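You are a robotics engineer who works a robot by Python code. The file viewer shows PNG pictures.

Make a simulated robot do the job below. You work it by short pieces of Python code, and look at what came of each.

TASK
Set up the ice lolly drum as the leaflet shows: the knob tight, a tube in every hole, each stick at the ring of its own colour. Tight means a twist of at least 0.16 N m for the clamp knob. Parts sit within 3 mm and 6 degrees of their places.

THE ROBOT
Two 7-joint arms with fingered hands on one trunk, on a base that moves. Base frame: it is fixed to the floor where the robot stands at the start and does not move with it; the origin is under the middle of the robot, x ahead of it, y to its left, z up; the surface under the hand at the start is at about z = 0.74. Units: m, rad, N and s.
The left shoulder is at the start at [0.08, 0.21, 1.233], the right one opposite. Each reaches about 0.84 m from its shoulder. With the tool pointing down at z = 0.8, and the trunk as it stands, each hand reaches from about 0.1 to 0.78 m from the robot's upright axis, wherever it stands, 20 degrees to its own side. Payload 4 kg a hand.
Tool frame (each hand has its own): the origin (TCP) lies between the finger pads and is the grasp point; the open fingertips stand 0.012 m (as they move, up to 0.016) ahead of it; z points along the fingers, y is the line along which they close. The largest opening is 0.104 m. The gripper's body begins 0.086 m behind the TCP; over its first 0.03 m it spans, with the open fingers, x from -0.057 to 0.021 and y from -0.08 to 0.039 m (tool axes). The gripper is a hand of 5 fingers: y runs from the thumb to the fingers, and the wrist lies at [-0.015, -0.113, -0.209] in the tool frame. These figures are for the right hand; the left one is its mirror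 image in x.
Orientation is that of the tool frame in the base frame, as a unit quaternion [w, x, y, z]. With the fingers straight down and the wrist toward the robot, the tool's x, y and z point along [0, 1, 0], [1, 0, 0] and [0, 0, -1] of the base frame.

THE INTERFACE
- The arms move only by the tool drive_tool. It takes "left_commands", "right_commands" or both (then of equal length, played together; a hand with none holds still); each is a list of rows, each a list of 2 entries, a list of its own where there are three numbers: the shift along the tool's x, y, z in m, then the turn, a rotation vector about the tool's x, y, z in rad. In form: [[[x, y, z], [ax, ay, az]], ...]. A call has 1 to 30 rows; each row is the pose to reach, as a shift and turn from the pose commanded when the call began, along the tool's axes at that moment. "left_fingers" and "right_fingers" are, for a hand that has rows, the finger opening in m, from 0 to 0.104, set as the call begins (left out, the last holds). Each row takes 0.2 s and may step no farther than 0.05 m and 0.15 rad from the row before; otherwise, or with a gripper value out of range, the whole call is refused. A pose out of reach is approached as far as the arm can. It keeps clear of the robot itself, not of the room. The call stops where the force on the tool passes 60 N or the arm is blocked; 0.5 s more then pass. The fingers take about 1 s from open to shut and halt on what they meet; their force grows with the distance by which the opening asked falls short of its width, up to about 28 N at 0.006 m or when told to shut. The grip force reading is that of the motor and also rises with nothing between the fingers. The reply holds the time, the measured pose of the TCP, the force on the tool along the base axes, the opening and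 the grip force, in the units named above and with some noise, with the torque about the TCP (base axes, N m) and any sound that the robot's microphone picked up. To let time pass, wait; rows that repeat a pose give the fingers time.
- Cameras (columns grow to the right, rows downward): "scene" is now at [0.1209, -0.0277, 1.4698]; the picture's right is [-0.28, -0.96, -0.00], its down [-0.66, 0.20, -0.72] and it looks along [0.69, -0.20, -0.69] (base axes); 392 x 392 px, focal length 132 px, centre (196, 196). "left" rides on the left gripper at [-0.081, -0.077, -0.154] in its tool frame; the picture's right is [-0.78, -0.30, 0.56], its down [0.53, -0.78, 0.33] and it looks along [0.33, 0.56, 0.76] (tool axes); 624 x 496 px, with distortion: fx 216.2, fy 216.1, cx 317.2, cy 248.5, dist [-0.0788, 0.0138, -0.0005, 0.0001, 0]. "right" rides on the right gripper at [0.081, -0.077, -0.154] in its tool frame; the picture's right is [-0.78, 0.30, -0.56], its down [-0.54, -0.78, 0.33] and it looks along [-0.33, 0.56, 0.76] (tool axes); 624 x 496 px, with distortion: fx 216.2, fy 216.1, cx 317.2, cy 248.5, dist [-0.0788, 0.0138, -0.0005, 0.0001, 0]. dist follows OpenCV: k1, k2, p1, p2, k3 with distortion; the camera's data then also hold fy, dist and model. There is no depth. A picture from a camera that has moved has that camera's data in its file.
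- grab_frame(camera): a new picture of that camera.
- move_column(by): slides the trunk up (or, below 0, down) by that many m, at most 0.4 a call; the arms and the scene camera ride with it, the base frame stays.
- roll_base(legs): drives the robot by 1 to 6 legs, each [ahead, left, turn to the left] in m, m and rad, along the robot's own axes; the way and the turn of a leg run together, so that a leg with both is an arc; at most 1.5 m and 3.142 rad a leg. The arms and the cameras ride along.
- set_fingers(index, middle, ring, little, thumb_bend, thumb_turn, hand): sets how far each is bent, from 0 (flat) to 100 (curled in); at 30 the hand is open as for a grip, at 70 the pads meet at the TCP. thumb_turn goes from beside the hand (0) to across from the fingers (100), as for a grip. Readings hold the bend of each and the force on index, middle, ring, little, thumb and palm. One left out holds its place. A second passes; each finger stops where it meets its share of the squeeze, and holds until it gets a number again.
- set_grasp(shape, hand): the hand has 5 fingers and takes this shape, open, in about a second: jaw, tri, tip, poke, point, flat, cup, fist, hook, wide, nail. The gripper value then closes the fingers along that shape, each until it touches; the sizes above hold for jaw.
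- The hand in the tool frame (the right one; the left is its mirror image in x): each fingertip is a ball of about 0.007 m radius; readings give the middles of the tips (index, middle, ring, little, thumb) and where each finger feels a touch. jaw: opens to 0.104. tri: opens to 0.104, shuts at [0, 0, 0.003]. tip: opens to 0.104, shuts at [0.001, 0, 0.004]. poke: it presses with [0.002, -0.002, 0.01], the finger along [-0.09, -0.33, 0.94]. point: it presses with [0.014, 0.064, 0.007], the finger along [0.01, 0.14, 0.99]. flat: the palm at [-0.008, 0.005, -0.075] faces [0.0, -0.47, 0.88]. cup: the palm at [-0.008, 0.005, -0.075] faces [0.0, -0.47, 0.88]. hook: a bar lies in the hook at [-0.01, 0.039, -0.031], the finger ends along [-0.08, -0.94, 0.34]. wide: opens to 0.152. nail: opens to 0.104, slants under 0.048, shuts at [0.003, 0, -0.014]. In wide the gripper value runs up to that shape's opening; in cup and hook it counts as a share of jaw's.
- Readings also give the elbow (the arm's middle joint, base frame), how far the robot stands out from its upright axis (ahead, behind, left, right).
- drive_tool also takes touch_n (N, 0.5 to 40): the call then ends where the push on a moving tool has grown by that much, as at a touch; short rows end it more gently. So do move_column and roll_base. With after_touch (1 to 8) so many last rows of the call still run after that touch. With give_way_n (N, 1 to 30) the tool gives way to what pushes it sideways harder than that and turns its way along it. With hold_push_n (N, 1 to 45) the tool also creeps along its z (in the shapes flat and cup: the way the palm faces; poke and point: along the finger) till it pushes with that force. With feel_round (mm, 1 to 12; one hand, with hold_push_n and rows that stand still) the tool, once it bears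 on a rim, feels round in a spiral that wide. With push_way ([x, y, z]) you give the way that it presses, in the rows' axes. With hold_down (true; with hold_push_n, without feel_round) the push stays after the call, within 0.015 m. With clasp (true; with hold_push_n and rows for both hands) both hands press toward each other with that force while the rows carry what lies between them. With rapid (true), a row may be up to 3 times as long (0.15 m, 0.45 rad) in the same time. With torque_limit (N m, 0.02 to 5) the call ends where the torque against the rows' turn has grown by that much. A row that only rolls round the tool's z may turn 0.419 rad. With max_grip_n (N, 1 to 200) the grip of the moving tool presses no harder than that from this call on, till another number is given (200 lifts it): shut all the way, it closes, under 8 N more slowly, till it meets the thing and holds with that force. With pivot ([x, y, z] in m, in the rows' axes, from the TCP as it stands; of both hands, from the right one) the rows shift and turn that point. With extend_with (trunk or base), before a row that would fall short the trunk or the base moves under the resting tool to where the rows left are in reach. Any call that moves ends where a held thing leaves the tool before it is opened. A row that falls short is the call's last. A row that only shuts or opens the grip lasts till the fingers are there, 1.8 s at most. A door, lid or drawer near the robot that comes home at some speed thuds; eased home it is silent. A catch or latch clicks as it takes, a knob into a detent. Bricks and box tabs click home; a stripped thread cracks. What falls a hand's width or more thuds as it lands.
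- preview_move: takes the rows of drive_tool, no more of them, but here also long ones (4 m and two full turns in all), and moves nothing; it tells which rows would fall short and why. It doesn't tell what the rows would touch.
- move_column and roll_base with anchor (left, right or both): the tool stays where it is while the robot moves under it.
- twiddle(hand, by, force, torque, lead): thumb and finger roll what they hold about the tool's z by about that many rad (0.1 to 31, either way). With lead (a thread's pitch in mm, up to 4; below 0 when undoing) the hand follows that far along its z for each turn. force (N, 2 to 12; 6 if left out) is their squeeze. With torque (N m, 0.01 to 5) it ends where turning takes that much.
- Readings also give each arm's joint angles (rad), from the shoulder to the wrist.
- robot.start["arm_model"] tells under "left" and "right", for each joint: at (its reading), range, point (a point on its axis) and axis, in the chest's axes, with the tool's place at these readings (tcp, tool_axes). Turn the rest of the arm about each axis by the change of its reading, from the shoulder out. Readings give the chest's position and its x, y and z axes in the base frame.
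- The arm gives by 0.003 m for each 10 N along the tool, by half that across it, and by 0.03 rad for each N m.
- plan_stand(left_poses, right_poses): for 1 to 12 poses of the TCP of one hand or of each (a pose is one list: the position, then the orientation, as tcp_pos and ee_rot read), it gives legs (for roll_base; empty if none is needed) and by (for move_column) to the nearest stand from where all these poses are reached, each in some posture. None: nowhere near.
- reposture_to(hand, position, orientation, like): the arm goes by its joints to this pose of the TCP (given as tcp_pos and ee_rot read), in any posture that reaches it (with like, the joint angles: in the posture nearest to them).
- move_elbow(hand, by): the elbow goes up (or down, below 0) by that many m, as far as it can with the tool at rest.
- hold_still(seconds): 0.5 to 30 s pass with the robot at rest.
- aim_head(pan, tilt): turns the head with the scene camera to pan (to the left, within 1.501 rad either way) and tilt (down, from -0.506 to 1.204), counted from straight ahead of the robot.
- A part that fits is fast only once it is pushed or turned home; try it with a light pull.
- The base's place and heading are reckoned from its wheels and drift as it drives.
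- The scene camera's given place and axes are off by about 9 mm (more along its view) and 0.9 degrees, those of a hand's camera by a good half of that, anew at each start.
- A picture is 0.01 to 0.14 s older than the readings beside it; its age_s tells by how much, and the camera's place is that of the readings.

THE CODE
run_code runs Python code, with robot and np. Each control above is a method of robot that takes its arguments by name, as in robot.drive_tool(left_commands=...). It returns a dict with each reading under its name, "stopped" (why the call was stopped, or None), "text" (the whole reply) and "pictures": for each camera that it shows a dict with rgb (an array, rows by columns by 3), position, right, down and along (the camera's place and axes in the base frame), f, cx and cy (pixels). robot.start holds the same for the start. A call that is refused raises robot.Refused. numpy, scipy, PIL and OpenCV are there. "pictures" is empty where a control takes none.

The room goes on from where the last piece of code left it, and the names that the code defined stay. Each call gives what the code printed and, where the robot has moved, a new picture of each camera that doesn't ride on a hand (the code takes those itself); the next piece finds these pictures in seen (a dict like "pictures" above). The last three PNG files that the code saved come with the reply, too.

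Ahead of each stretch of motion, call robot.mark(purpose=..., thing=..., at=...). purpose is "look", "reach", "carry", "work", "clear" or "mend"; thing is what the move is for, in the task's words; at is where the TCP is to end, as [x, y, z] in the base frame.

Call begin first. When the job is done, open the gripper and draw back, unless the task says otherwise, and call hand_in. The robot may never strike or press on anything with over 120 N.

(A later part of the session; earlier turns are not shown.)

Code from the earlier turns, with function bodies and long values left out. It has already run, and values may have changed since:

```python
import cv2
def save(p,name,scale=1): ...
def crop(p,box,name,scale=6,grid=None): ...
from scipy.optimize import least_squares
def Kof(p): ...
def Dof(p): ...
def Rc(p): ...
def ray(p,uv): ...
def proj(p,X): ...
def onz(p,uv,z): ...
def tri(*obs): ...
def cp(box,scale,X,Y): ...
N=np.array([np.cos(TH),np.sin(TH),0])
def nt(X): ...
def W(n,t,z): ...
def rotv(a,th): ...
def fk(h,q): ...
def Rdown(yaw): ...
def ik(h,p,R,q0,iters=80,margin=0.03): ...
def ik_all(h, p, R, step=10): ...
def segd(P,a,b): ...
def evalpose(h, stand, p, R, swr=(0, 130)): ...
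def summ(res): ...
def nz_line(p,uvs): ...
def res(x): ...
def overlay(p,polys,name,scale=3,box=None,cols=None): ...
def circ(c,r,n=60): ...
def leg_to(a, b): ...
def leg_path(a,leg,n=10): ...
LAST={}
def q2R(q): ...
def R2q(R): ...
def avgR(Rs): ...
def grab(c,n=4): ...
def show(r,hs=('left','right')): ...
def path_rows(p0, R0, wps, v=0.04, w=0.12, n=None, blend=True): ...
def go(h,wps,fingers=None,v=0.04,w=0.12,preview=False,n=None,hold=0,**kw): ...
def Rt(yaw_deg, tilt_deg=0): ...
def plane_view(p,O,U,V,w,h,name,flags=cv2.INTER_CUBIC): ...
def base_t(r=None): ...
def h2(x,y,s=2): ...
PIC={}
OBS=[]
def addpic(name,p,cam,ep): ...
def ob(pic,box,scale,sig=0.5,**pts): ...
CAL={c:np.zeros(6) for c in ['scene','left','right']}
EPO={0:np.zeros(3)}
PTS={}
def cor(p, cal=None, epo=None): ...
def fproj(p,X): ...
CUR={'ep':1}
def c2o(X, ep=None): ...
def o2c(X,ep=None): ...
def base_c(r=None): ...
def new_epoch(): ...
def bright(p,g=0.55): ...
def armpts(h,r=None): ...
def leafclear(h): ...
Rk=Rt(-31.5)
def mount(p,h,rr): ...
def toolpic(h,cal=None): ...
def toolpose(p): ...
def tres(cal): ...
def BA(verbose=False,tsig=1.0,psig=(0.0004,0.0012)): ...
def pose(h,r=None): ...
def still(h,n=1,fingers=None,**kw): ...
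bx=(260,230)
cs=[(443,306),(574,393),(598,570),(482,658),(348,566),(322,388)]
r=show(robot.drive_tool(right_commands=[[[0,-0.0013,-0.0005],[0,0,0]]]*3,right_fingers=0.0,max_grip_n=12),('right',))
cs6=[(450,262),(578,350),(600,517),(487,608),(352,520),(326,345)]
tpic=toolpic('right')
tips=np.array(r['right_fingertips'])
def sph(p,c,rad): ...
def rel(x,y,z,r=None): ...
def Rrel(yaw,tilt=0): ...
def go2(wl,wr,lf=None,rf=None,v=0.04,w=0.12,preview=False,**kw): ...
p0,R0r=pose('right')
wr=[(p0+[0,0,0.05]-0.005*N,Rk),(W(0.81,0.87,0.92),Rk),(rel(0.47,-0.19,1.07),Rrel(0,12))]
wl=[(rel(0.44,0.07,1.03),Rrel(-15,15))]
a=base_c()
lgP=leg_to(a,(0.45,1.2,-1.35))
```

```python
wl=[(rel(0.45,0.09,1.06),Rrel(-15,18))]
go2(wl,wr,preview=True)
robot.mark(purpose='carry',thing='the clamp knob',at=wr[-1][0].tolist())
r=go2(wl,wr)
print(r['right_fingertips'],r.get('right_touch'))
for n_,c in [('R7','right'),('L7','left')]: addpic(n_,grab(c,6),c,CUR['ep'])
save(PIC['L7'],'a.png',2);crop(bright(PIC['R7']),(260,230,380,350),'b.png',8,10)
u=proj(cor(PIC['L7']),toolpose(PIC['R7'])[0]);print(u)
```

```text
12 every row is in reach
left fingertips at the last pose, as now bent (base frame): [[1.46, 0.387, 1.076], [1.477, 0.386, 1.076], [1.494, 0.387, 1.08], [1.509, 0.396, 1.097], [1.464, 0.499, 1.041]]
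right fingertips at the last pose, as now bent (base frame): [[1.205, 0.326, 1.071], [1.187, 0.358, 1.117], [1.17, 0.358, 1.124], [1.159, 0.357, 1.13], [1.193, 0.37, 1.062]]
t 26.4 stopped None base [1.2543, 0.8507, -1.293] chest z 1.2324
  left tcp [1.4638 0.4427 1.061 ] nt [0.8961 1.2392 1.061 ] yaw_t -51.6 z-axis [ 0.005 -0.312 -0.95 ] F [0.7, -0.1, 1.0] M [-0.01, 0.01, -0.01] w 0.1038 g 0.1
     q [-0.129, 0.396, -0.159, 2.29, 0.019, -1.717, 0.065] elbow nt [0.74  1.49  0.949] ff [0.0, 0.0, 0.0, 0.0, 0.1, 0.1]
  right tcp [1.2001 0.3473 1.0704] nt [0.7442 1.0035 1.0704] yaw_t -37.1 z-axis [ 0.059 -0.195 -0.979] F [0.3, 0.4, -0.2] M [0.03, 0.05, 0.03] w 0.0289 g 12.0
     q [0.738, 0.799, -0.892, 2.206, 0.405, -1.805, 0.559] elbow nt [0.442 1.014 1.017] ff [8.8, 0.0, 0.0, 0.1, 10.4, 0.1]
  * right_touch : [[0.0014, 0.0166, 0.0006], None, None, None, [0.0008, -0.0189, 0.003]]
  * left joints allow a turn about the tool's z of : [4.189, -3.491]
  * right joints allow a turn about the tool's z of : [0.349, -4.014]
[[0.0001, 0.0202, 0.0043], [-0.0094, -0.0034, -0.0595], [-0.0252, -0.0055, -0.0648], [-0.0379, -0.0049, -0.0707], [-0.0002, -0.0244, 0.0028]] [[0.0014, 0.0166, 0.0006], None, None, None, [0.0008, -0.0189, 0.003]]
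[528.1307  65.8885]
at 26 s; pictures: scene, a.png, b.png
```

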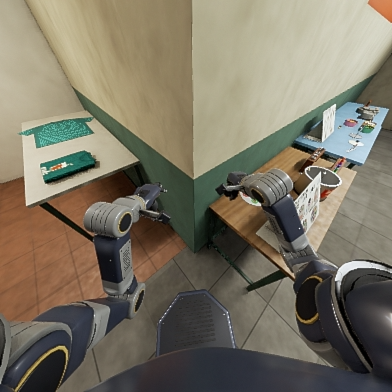

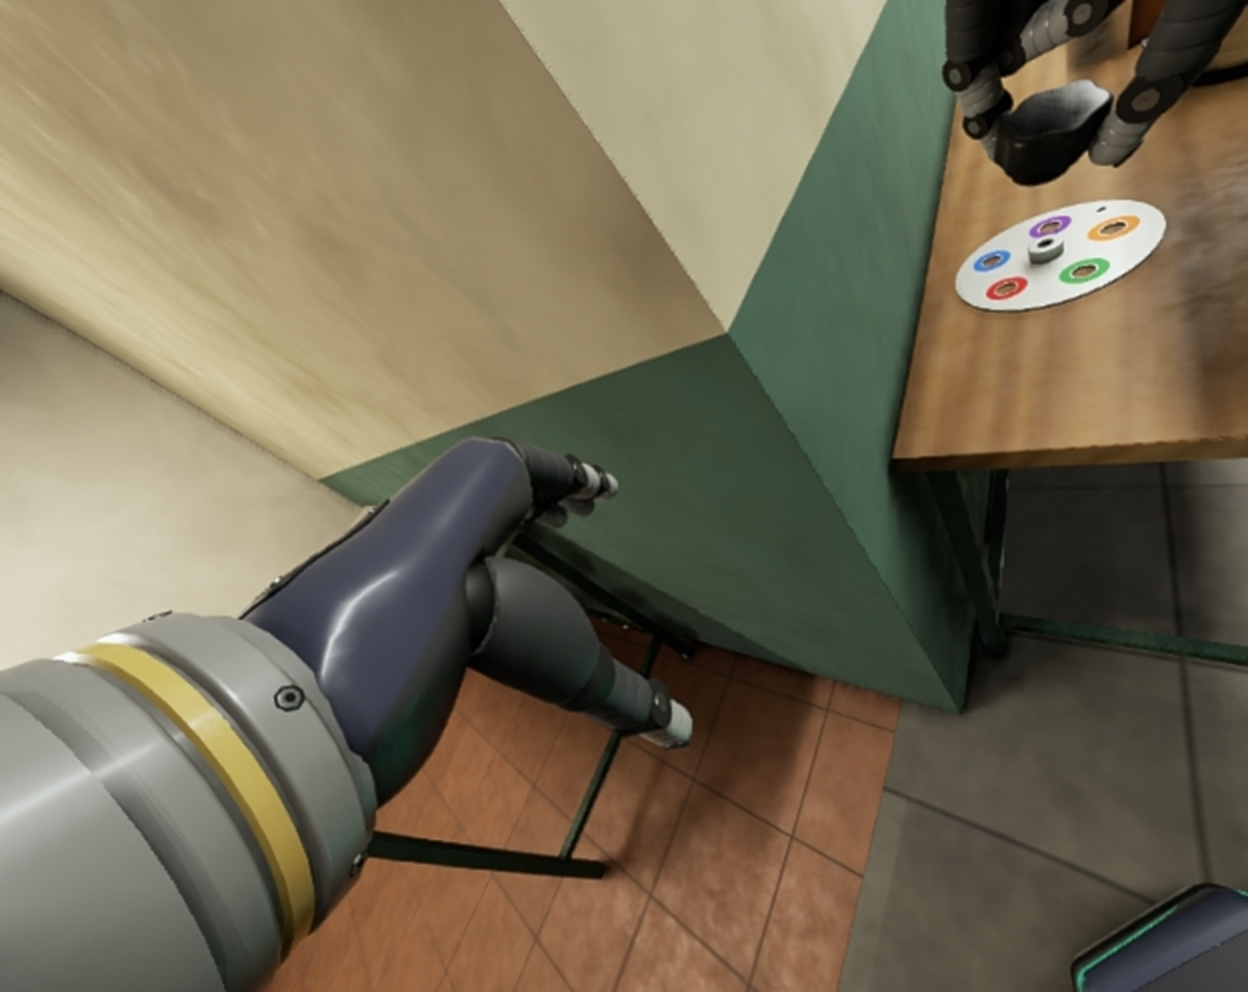

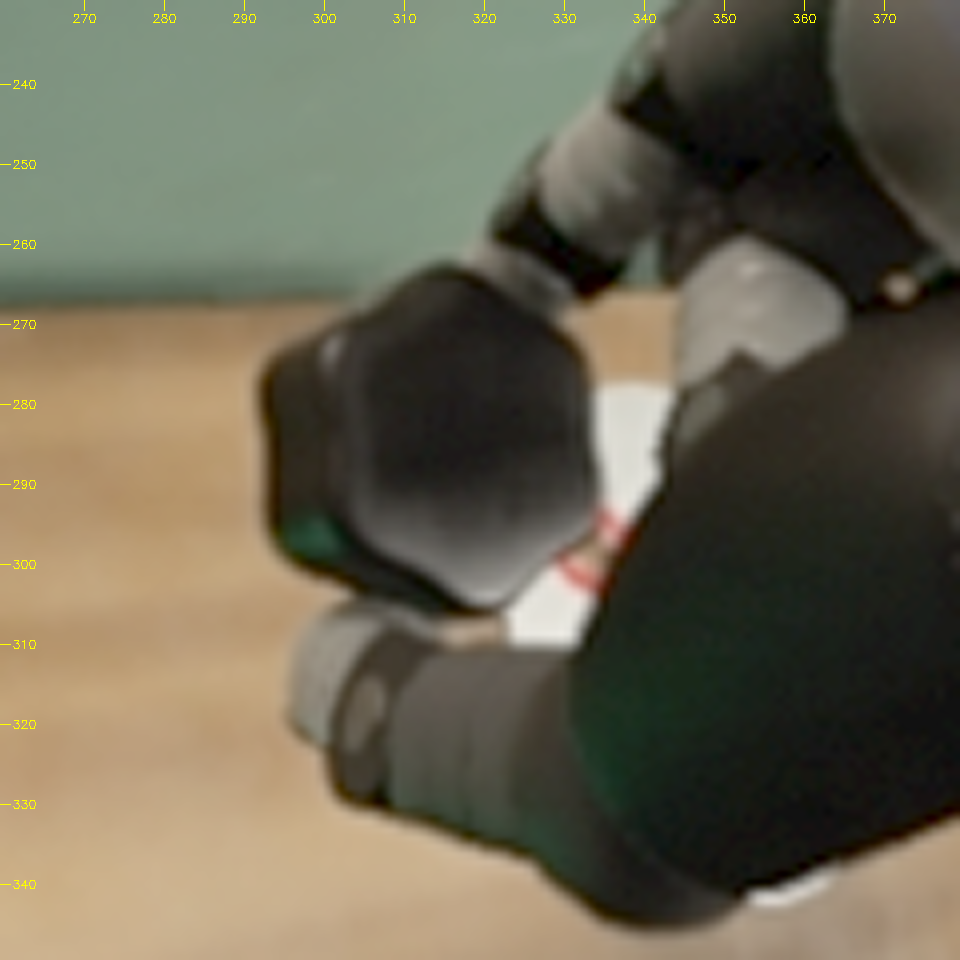

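```python
crop(bright(PIC['L7'],0.5),(465,15,595,165),'a.png',8,10)
```

```text
at 26 s; pictures: a.png
```

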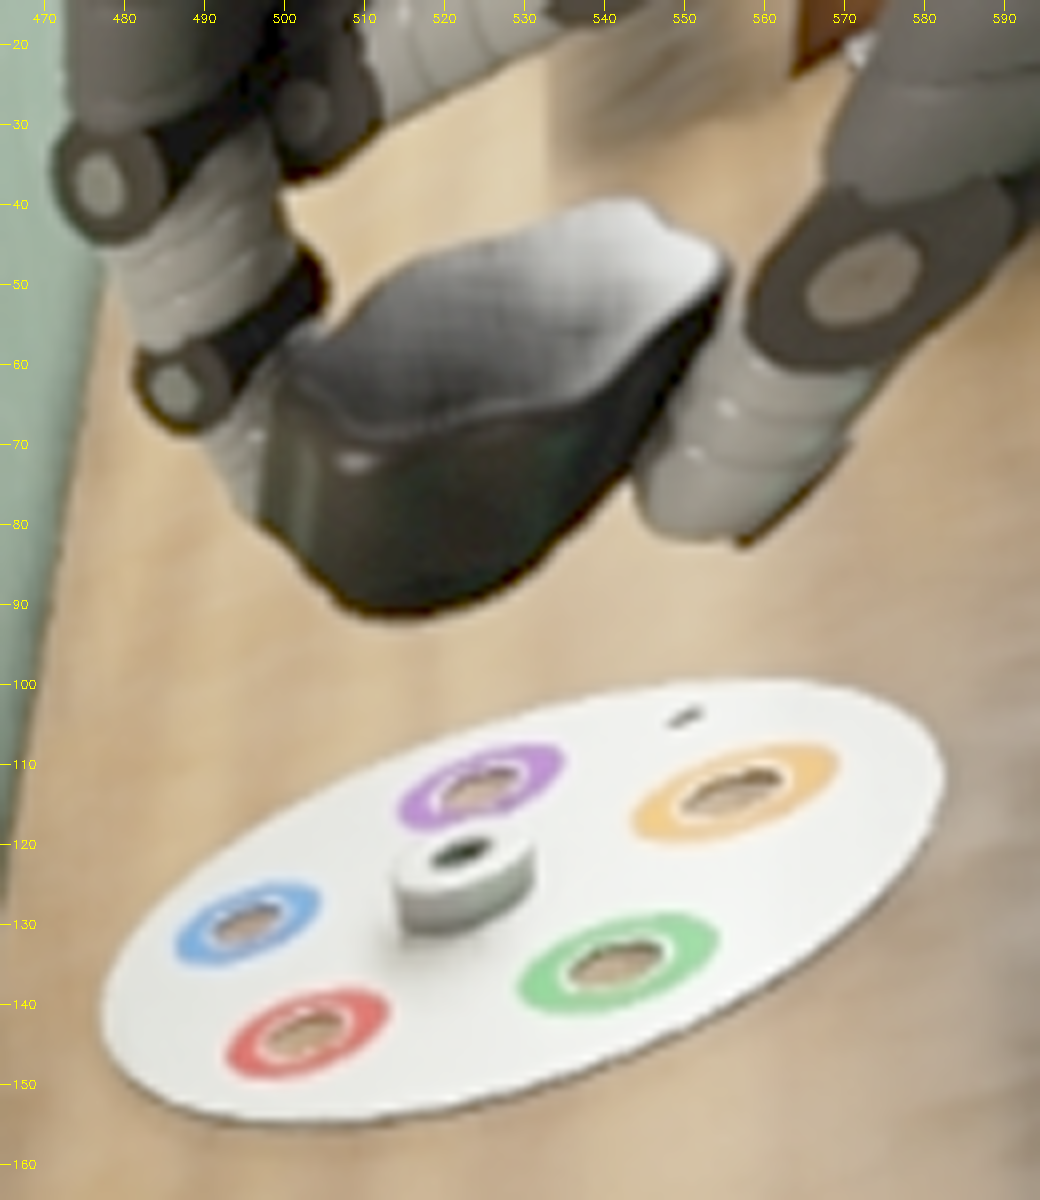

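```python
kl=[(283,345),(352,440),(585,402),(730,265),(628,197),(420,260)];kr=[(443,263),(332,347),(352,522),(487,610),(600,520),(582,352)]
for i in range(6):
    ob('L7',(465,15),8,0.8,**{'held%d'%i:kl[i]});ob('R7',(260,230),8,0.8,**{'held%d'%i:kr[i]})
ob('L7',(465,15),8,0.4,p_purple=(481,787),p_orange=(735,793),p_green=(618,963),p_red=(307,1034),p_blue=(248,924),p_pin=(685,717),hub=(461,853))
ob('L7',(0,0),2,0.8,stripe=(728,332),f_wall=(962,712),t_BL=(893,459))
ob('R5',(260,230),8,0.4,knobtop=np.mean(cs,0))
BA()
tp,R=toolpose(PIC['R7']);c=np.array([(c2o(PTS['held%d'%i])-tp)@R for i in range(6)]);print(c,c.mean(0),np.linalg.norm(c-c.mean(0),axis=1));print(nt(c2o(PTS['knobtop'])),nt(c2o(PTS['hub'])))
```

```text
scene rot deg [0.28 0.39 0.19] pos mm [ 1.2 -4.5 -2. ] sd [0.13 0.12 0.1 ] [1.7 2.  1.3]
left rot deg [ 0.4   0.63 -0.13] pos mm [ 2.  -6.2 -5.7] sd [0.12 0.1  0.08] [0.6 0.7 1. ]
right rot deg [-0.01 -0.03 -0.36] pos mm [ 0.5 -0.1  0.6] sd [0.09 0.1  0.08] [0.5 0.5 1. ]
{0: array([0., 0., 0.]), 1: array([-0.012 , -0.0094,  0.0089]), 2: array([-0.0151, -0.0051,  0.0149])} {'p': np.float64(0.7405299694730071), 't': np.float64(0.7350242405071062)}
tips [[0.1, -0.2], [-0.5, -0.1], [-0.0, 0.9], [0.1, -1.1], [-0.0, -0.3], [0.5, 1.9], [1.0, 0.1], [-0.2, 0.6], [-0.1, 0.4], [-1.2, -1.5]]
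L0 0.28 []; R0 0.22 []; S0 0.28 []; S1 0.38 []; R1 0.29 []; S2 0.26 []; L2 0.44 []; R2 0.40 []; R3 0.38 []; L3 0.40 []; S3 0.19 []; R4 0.38 []; L7 0.45 []; R7 0.61 []; R5 0.22 []; 
[[ 0.0181  0.0106 -0.0184]
 [ 0.0231 -0.0008 -0.012 ]
 [ 0.0129 -0.0154 -0.0093]
 [-0.0037 -0.0164 -0.0105]
 [-0.0122 -0.0018 -0.0123]
 [-0.0034  0.0125 -0.0137]] [ 0.0058 -0.0019 -0.0127] [0.0184 0.0174 0.0156 0.0175 0.0181 0.0171]
[0.8576 0.819  0.7584] [0.7529 0.5867 0.758 ]
at 26 s; pictures: none, as the robot has not moved
```

```python
OBS[:]=[o for o in OBS if not o[1].startswith('held')]
KNOB_T=np.array([0.0057,-0.0018,-0.0125])
a=base_c();mid=(0.39,1.37,-0.9);PP=(0.45,1.2,-1.35)
legs=[leg_to(a,mid),leg_to(mid,PP)];print(legs)
robot.mark(purpose='reach',thing='the plate with the rings',at=W(0.64,0.78,1.06).tolist())
r=show(robot.roll_base(legs=legs));e=new_epoch();print(base_c())
for n_,c in [('R8','right'),('L8','left'),('S8','scene')]: addpic(n_,grab(c,4),c,e)
save(PIC['R8'],'a.png',2);save(PIC['L8'],'b.png',2);save(PIC['S8'],'c.png',3)
```

```text
[[-0.02324319523819575, -0.09662119458225481, -0.2729181921599978], [0.18077753617467798, -0.01932660819714777, -0.45000000000000007]]
t 29.5 stopped None base [1.0965, 0.6844, -2.001] chest z 1.2328
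  left tcp [0.9898 0.2361 1.0612] nt [0.6443 0.7876 1.0612] yaw_t -92.3 z-axis [-0.199 -0.237 -0.951] F [-0.1, -0.6, -0.4] M [0.01, -0.02, -0.02] w 0.1038 g 0.0
     q [-0.129, 0.398, -0.159, 2.288, 0.019, -1.716, 0.063] elbow nt [0.69  1.077 0.946] ff [0.0, 0.0, 0.1, 0.0, 0.0, 0.0]
  right tcp [0.7247 0.336  1.0692] nt [0.3729 0.7064 1.0692] yaw_t -77.7 z-axis [-0.083 -0.183 -0.98 ] F [0.4, -0.2, 0.4] M [0.02, 0.0, 0.03] w 0.0288 g 11.9
     q [0.742, 0.798, -0.894, 2.206, 0.403, -1.803, 0.555] elbow nt [0.15  0.916 1.012] ff [8.6, 0.0, 0.0, 0.0, 10.4, 0.0]
  * right_touch : [[0.001, 0.0173, 0.0005], None, None, None, [0.0004, -0.0186, 0.0033]]
[ 0.452   1.1953 -1.3351]
at 29 s; pictures: scene, a.png, b.png, c.png
```

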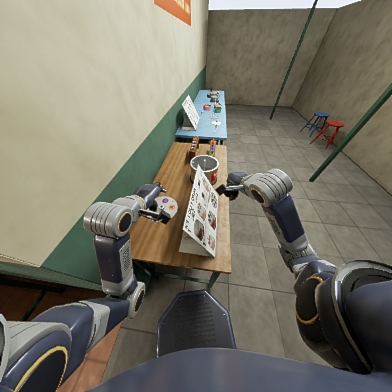

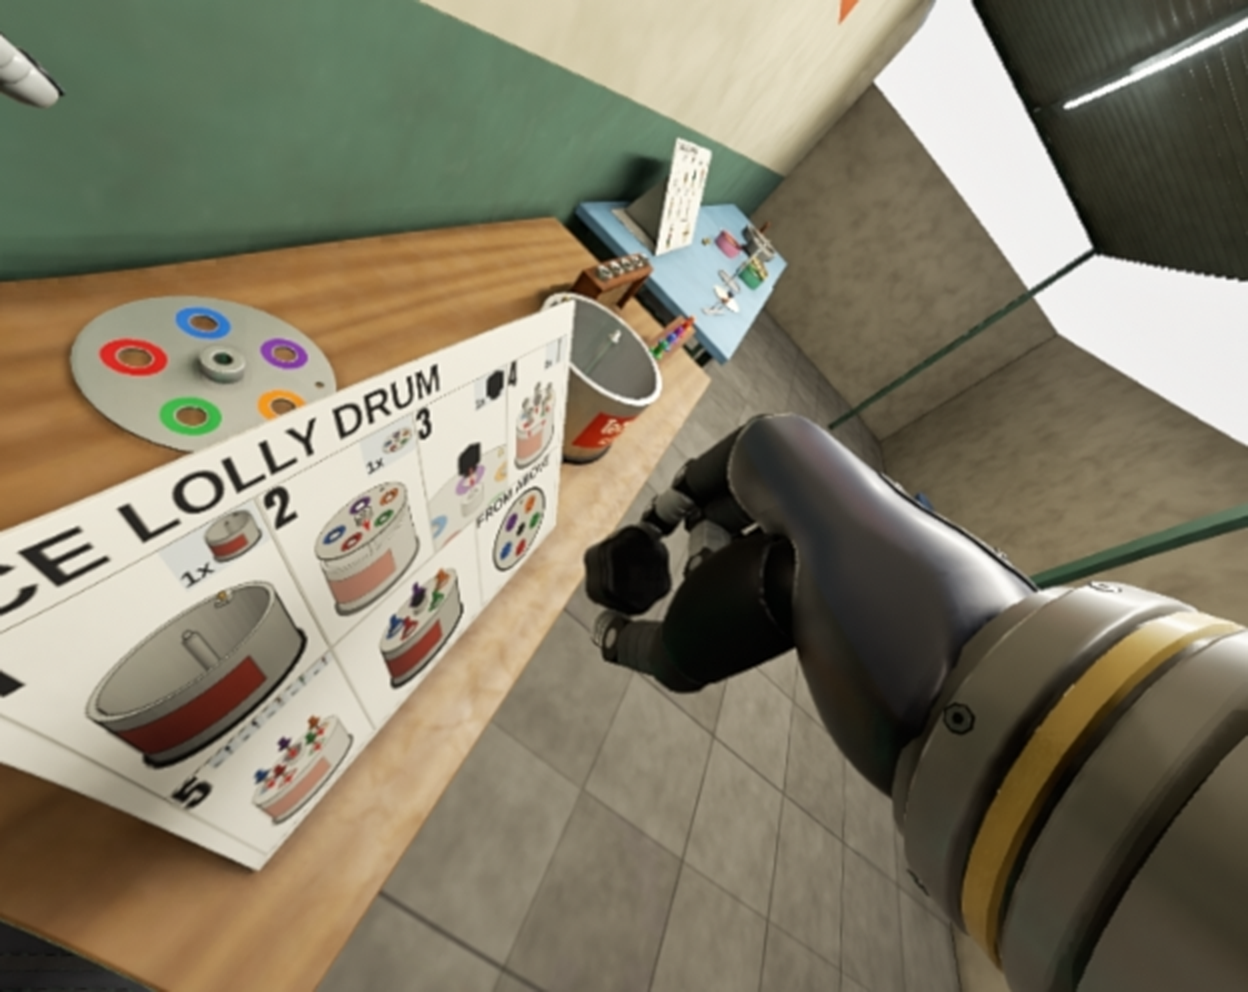

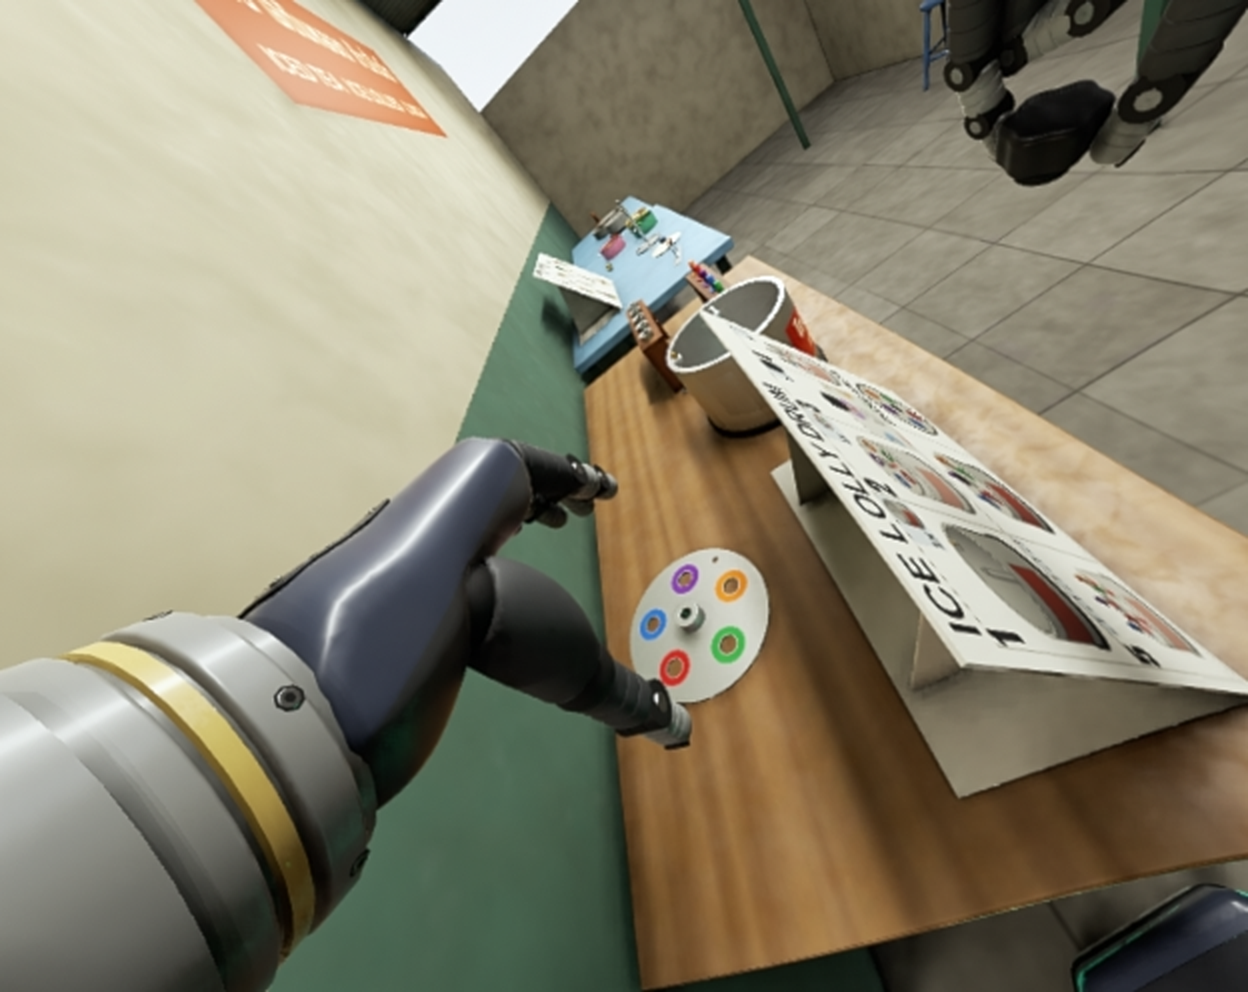

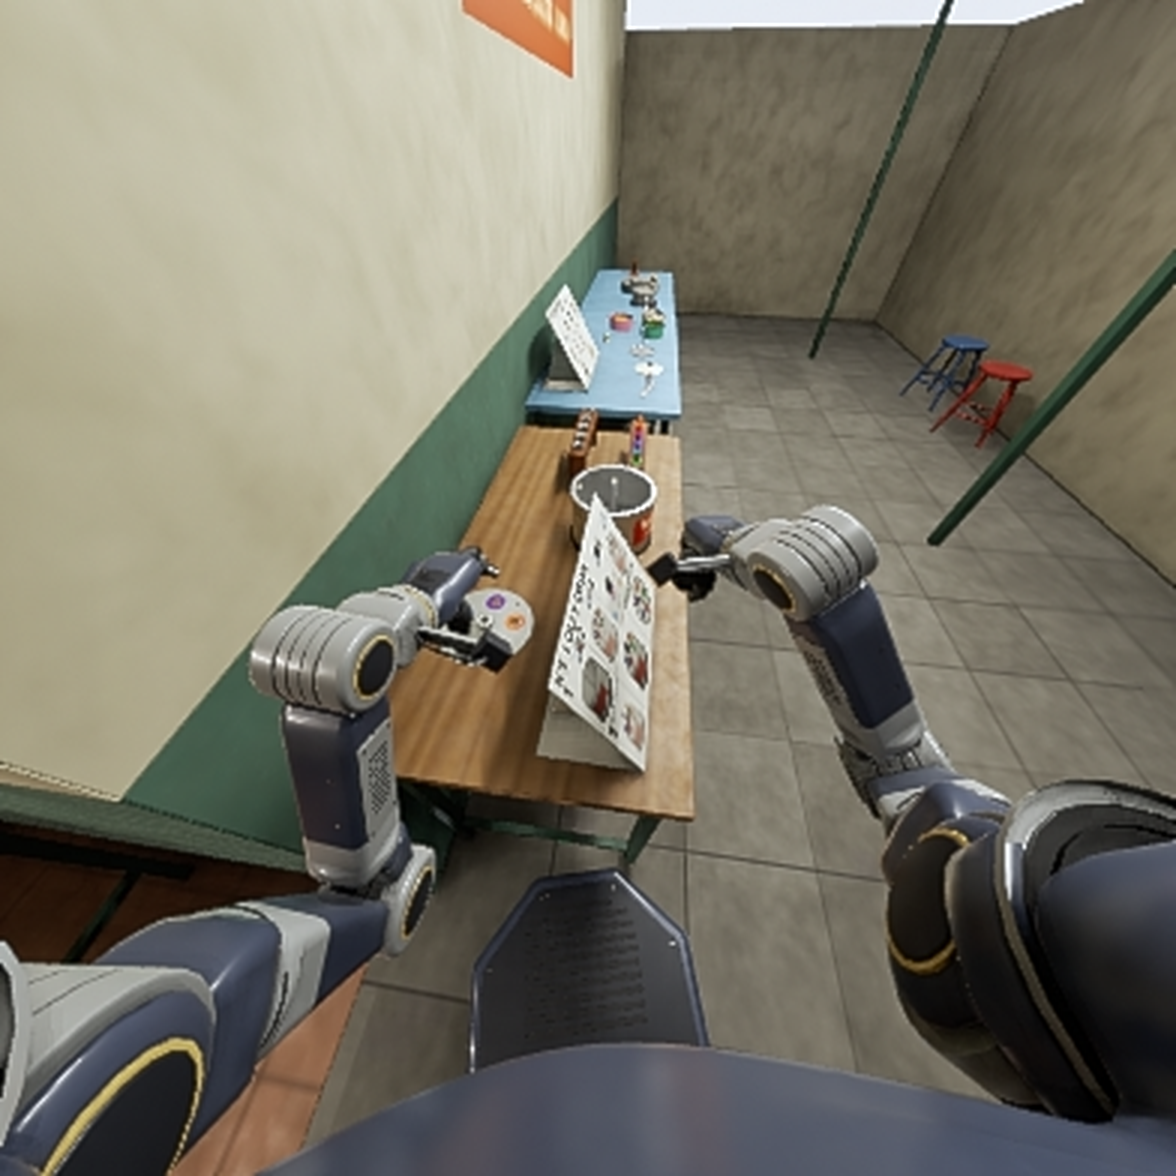

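```python
from scipy.ndimage import map_coordinates,gaussian_filter1d
def chroma(rgb):
    lab=cv2.cvtColor(rgb.astype(np.float32)/255,cv2.COLOR_RGB2Lab);return np.hypot(lab[...,1],lab[...,2])
def lum(rgb): return rgb.astype(float).mean(2)
def edgepts(p,img,c,r,dr,pol,R=np.eye(3),n=72,arc=None,minfrac=0.35):
    a=np.linspace(0,2*np.pi,n,endpoint=False) if arc is None else np.radians(np.linspace(arc[0],arc[1],n))
    rr=np.linspace(r-dr,r+dr,41)
    dirs=np.c_[np.cos(a),np.sin(a),0*a]@R.T
    X=c+rr[None,:,None]*dirs[:,None,:]
    uv=fproj(p,X.reshape(-1,3));ok=((uv[:,0]>0)&(uv[:,0]<img.shape[1]-1)&(uv[:,1]>0)&(uv[:,1]<img.shape[0]-1)).reshape(n,-1).all(1)
    v=map_coordinates(img,[uv[:,1],uv[:,0]],order=3,mode='nearest').reshape(n,-1)
    g=gaussian_filter1d(v,1.5,axis=1,order=1,mode='nearest');g=np.abs(g) if pol==0 else pol*g
    out=[];st=[]
    for i in range(n):
        k=np.argmax(g[i])
        if not ok[i] or k<2 or k>38: continue
        lo=k
        while lo>0 and g[i,lo-1]>0.6*g[i,k]:lo-=1
        hi=k
        while hi<40 and g[i,hi+1]>0.6*g[i,k]:hi+=1
        w=g[i,lo:hi+1]-0.6*g[i,k]
        if w.sum()<=0: continue
        out.append(c+(w@rr[lo:hi+1]/w.sum())*dirs[i]);st.append(g[i,k])
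    out=np.array(out).reshape(-1,3);st=np.array(st)
    return out[st>minfrac*np.percentile(st,75)] if len(st) else out
def fitcirc(p,img,c,r,dr,pol,R=np.eye(3),it=3,fixr=False,arc=None,sc=0.0003):
    c=np.array(c,float);r0=r
    for k in range(it):
        E=edgepts(p,img,c,r,dr if k==0 else dr*0.7,pol,R,arc=arc)
        if len(E)<12: return None
        q=((E-c)@R)[:,:2]
        s=least_squares(lambda x:np.linalg.norm(q-x[:2],axis=1)-(r0 if fixr else x[2]),[0,0,r],loss='cauchy',f_scale=sc)
        c=c+R@[s.x[0],s.x[1],0];r=r0 if fixr else s.x[2]
    inl=np.abs(s.fun)<2.5*sc
    return dict(c=c,r=r,n=int(inl.sum()),rms=float(np.sqrt((s.fun[inl]**2).mean())) if inl.any() else 1,E=E)
COLS=['orange','green','red','blue','purple']
def cc(name): p=PIC[name];return cor(p,CAL[p['cam']]+p.get('dp',0),EPO[p['ep']])
ob('L8',(0,0),2,1.0,p_orange=(731,585),p_green=(728,645),p_red=(675,668),p_blue=(653,625),p_purple=(684,579),leafTL=(966,665),t_flapL=(961,797),t_BL=(642,989))
ob('R8',(0,0),2,1.0,p_green=(191,416),p_red=(133,357),p_blue=(203,322),p_purple=(284,353),leafTR=(574,299),leafBL=(259,868))
ob('S8',(0,0),3,0.6,t_FL=(695,819),leafBL=(644,769),t_flapL=(537,755),leafTR=(595,492),leafTL=(547,686),p_purple=(496,602),p_orange=(515,622),stripe=(119,800))
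BA()
def ringobs(name,cols=COLS,pre='p_'):
    p=cc(name);im=chroma(p['rgb'])
    for k in cols:
        f=fitcirc(p,im,PTS[pre+k],0.0205,0.005,-1,sc=0.0005)
        if f is None or f['n']<40: print(name,k,'skip',f and f['n']);continue
        OBS[:]=[o for o in OBS if not(o[0]==name and o[1]==pre+k)]
        OBS.append((name,pre+k,fproj(p,f['c'][None])[0],0.2));print(name,k,(1e3*(f['c']-PTS[pre+k]))[:2].round(1),round(f['r']*1e3,1),f['n'],round(f['rms']*1e3,2))
for n_,cols in [('L8',COLS),('R8',['green','red','blue','purple']),('L7',COLS),('L3',['red','blue']),('L2',COLS),('R1',['orange','green','blue','purple']),('R0',['blue','purple']),('L0',['blue','purple']),('R4',['green'])]: ringobs(n_,cols)
BA()
crop(PIC['L8'],(305,265,395,360),'a.png',12,10);crop(PIC['R8'],(30,140,180,235),'b.png',8,10)
```

```text
scene rot deg [0.29 0.44 0.16] pos mm [ 0.8 -4.2 -1.4] sd [0.11 0.1  0.09] [1.6 1.6 1.2]
left rot deg [ 0.36  0.66 -0.13] pos mm [ 1.9 -6.4 -5.6] sd [0.1  0.09 0.08] [0.6 0.6 1. ]
right rot deg [-0.03 -0.02 -0.39] pos mm [ 0.4 -0.1  0.4] sd [0.08 0.09 0.08] [0.5 0.5 1. ]
{0: array([0., 0., 0.]), 1: array([-0.012 , -0.009 ,  0.0088]), 2: array([-0.0147, -0.0052,  0.0143]), 3: array([-0.0092, -0.005 ,  0.0108])} {'p': np.float64(0.7404970683223469), 't': np.float64(0.7352231082000975)}
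tips [[0.1, -0.1], [-0.4, -0.1], [-0.0, 0.9], [0.2, -1.3], [0.0, -0.3], [0.6, 1.8], [1.0, 0.1], [-0.2, 0.7], [-0.2, 0.5], [-1.1, -1.3]]
L0 0.29 []; R0 0.23 []; S0 0.29 []; S1 0.38 []; R1 0.32 []; S2 0.25 []; L2 0.44 []; R2 0.51 []; R3 0.36 []; L3 0.44 []; S3 0.22 []; R4 0.38 []; L7 0.37 []; R5 0.23 []; L8 0.73 [('t_flapL', [-1.4, 0.4])]; R8 0.34 []; S8 0.45 []; 
L8 orange [ 0.6 -0.1] 22.3 72 0.19
L8 green [ 0.6 -0.9] 22.4 72 0.14
L8 red [-0.1 -1. ] 22.1 72 0.12
L8 blue [-0.1 -0.6] 22.6 72 0.25
L8 purple [ 0.4 -0.9] 22.5 72 0.18
R8 green [-0.6  0.1] 22.6 72 0.12
R8 red [-1.1 -0.1] 22.4 72 0.14
R8 blue [-1.1  0.5] 22.6 72 0.2
R8 purple [-0.7  0.4] 22.3 72 0.16
L7 orange [ 0.5 -0.2] 22.4 72 0.38
L7 green [ 0.4 -0.8] 22.5 72 0.3
L7 red [-0.1 -1.1] 22.0 72 0.28
L7 blue [ 0.6 -0.6] 23.0 67 0.59
L7 purple [ 0.5 -1. ] 22.6 61 0.59
L3 red [ 0.1 -0.4] 22.1 72 0.21
L3 blue [0.7 0.1] 22.6 71 0.21
L2 orange [0.9 0.7] 22.8 72 0.25
L2 green [0.8 0.5] 22.9 72 0.31
L2 red [0.3 0.3] 22.4 72 0.24
L2 blue [0.3 0.6] 22.8 72 0.39
L2 purple [0.8 0.3] 22.8 72 0.32
R1 orange [1.  0.2] 23.5 72 0.42
R1 green [ 0.3 -0.7] 23.9 72 0.6
R1 blue [ 0.3 -0.8] 23.6 71 0.6
R1 purple [ 0.3 -0.5] 23.0 72 0.52
R0 blue [ 0.  -0.4] 23.4 72 0.61
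R0 purple [ 0.4 -0.3] 23.0 72 0.39
L0 blue [ 0.6 -0.4] 23.1 72 0.53
L0 purple [ 0.4 -0.4] 23.0 72 0.43
R4 green [-1.5 -1.1] 22.5 72 0.19
scene rot deg [0.28 0.45 0.17] pos mm [ 0.9 -4.3 -1. ] sd [0.11 0.1  0.09] [1.5 1.6 1.2]
left rot deg [ 0.39  0.69 -0.14] pos mm [ 1.8 -6.4 -5.7] sd [0.09 0.08 0.07] [0.6 0.6 0.9]
right rot deg [ 0.01 -0.06 -0.36] pos mm [ 0.5 -0.   0.4] sd [0.07 0.09 0.07] [0.5 0.5 0.9]
{0: array([0., 0., 0.]), 1: array([-0.0132, -0.0102,  0.0088]), 2: array([-0.0159, -0.006 ,  0.0139]), 3: array([-0.0105, -0.0055,  0.0119])} {'p': np.float64(0.7414801874975459), 't': np.float64(0.7361050265816569)}
tips [[0.2, -0.1], [-0.4, -0.1], [0.0, 0.9], [0.2, -1.2], [0.1, -0.3], [0.6, 1.8], [1.0, 0.2], [-0.2, 0.8], [-0.2, 0.5], [-1.1, -1.3]]
L0 0.28 []; R0 0.20 []; S0 0.29 []; S1 0.38 []; R1 0.32 []; S2 0.25 []; L2 0.51 []; R2 0.57 []; R3 0.39 []; L3 0.40 []; S3 0.22 []; R4 0.31 []; L7 0.35 []; R5 0.22 []; L8 0.69 [('t_flapL', [-1.6, 0.4])]; R8 0.32 []; S8 0.46 [];
at 29 s; pictures: a.png, b.png
```

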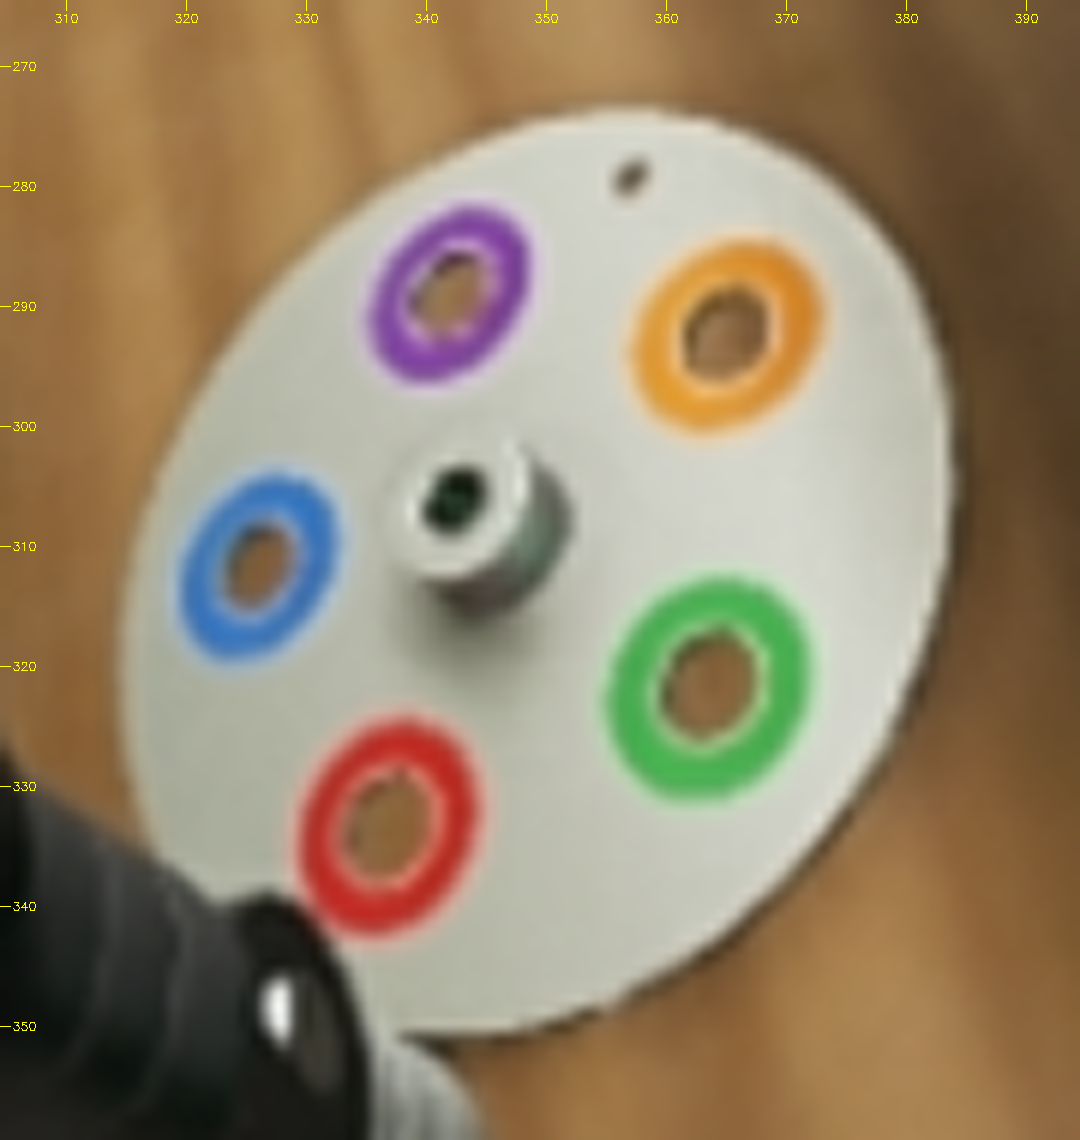

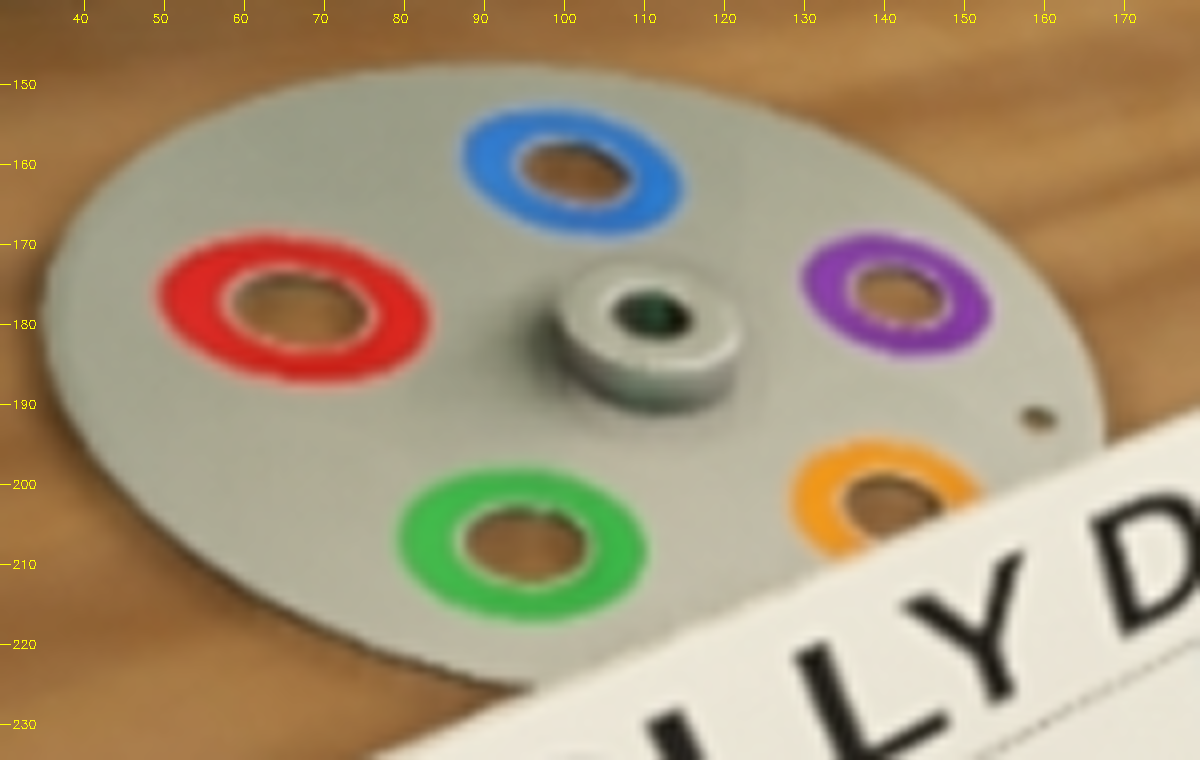

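```python
ob('L8',(305,265),12,0.3,p_pin=(631,177),hub=(455,500));ob('R8',(30,140),8,0.3,p_pin=(1037,418),hub=(652,315))
BA()
Pr=np.array([PTS['p_'+k] for k in COLS]);pc=Pr.mean(0)
def polar(X,c): d=nt(X-c);return np.hypot(d[...,0],d[...,1]),np.degrees(np.arctan2(d[...,1],d[...,0]))
print(nt(pc),polar(Pr,pc),polar(PTS['p_pin'],pc),'hub',nt(PTS['hub']))
for n_ in ['L8','R8']:
    p=cc(n_)
    f=fitcirc(p,chroma(p['rgb']),pc,0.103,0.006,1,sc=0.0005);print(n_,'outer',f['r'],nt(f['c']),f['n'])
    f=fitcirc(p,lum(p['rgb']),PTS['hub'],0.0165,0.004,-1,sc=0.0005);print(n_,'hub',f['r'],nt(f['c']),f['n'])
    f=fitcirc(p,lum(p['rgb']),PTS['hub'],0.007,0.003,1,sc=0.0005);print(n_,'bore',f['r'],nt(f['c']),f['n'])
    for k in ['green','red']:
        f=fitcirc(p,lum(p['rgb']),PTS['p_'+k],0.0105,0.002,1,sc=0.0005);print(n_,'hole',f['r'],f['n'])
print('drum',nt(PTS['rodsh']),nt(PTS['rodbot']),nt(PTS['pinbase']),polar(PTS['pinbase'],PTS['rodsh']))
for n_ in ['L0','R1']:
    p=cc(n_);c=np.r_[PTS['rodsh'][:2],PTS['tab1'][2]+0.003]
    for r0,pol in [(0.107,-1),(0.098,1)]:
        f=fitcirc(p,lum(p['rgb']),c,r0,0.005,pol,sc=0.0005);print(n_,'rim',f['r'],nt(f['c']),f['n'],f['rms'])
```

```text
scene rot deg [0.28 0.45 0.17] pos mm [ 0.9 -4.3 -1. ] sd [0.11 0.1  0.09] [1.5 1.6 1.2]
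left rot deg [ 0.38  0.69 -0.14] pos mm [ 1.8 -6.4 -5.6] sd [0.09 0.08 0.07] [0.6 0.6 0.9]
right rot deg [ 0.   -0.07 -0.36] pos mm [ 0.5 -0.   0.4] sd [0.07 0.09 0.07] [0.5 0.5 0.9]
{0: array([0., 0., 0.]), 1: array([-0.0132, -0.0102,  0.0088]), 2: array([-0.0159, -0.006 ,  0.0139]), 3: array([-0.0105, -0.0055,  0.0118])} {'p': np.float64(0.7414704015633407), 't': np.float64(0.736109285127818)}
tips [[0.2, -0.1], [-0.4, -0.1], [0.0, 0.9], [0.2, -1.2], [0.1, -0.3], [0.6, 1.8], [1.0, 0.2], [-0.2, 0.8], [-0.2, 0.5], [-1.1, -1.3]]
L0 0.28 []; R0 0.20 []; S0 0.29 []; S1 0.38 []; R1 0.32 []; S2 0.25 []; L2 0.52 []; R2 0.57 []; R3 0.39 []; L3 0.40 []; S3 0.22 []; R4 0.31 []; L7 0.35 []; R5 0.22 []; L8 0.61 [('t_flapL', [-1.6, 0.4])]; R8 0.27 []; S8 0.46 []; 
[0.7559 0.5771 0.7414] (array([0.066 , 0.066 , 0.066 , 0.066 , 0.0659]), array([-166.4931,  121.3874,   49.46  ,  -22.643 ,  -94.6152])) (np.float64(0.08788676999129051), np.float64(-130.62002470529237)) hub [0.7555 0.577  0.7593]
L8 outer 0.10611260529377252 [0.7554 0.5774 0.7414] 61
L8 hub 0.016673996919902772 [0.7542 0.5787 0.7593] 36
L8 bore 0.007568932986477511 [0.7554 0.5774 0.7593] 72
L8 hole 0.010587426076110037 72
L8 hole 0.010459339295875808 72
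R8 outer 0.10586136766074873 [0.7553 0.5773 0.7414] 52
R8 hub 0.01809219421230431 [0.7547 0.5774 0.7593] 44
R8 bore 0.00779316146622116 [0.7553 0.5772 0.7593] 72
R8 hole 0.010854373532239319 71
R8 hole 0.010985532792283214 64
drum [0.5022 0.2346 0.9049] [0.5021 0.2345 0.7595] [0.5907 0.2335 0.8873] (np.float64(0.08858877070598559), np.float64(-0.6932854578974138))
L0 rim 0.1039923676616697 [0.4994 0.235  0.8902] 52 0.00019095969421765215
L0 rim 0.09578572037537861 [0.4994 0.235  0.8902] 56 0.00017025544650179524
R1 rim 0.10410427632592509 [0.5008 0.2329 0.8902] 46 0.00017151107112398854
R1 rim 0.09562106703705366 [0.5006 0.2329 0.8902] 62 0.00019178215613098055
at 29 s; pictures: none, as the robot has not moved
```

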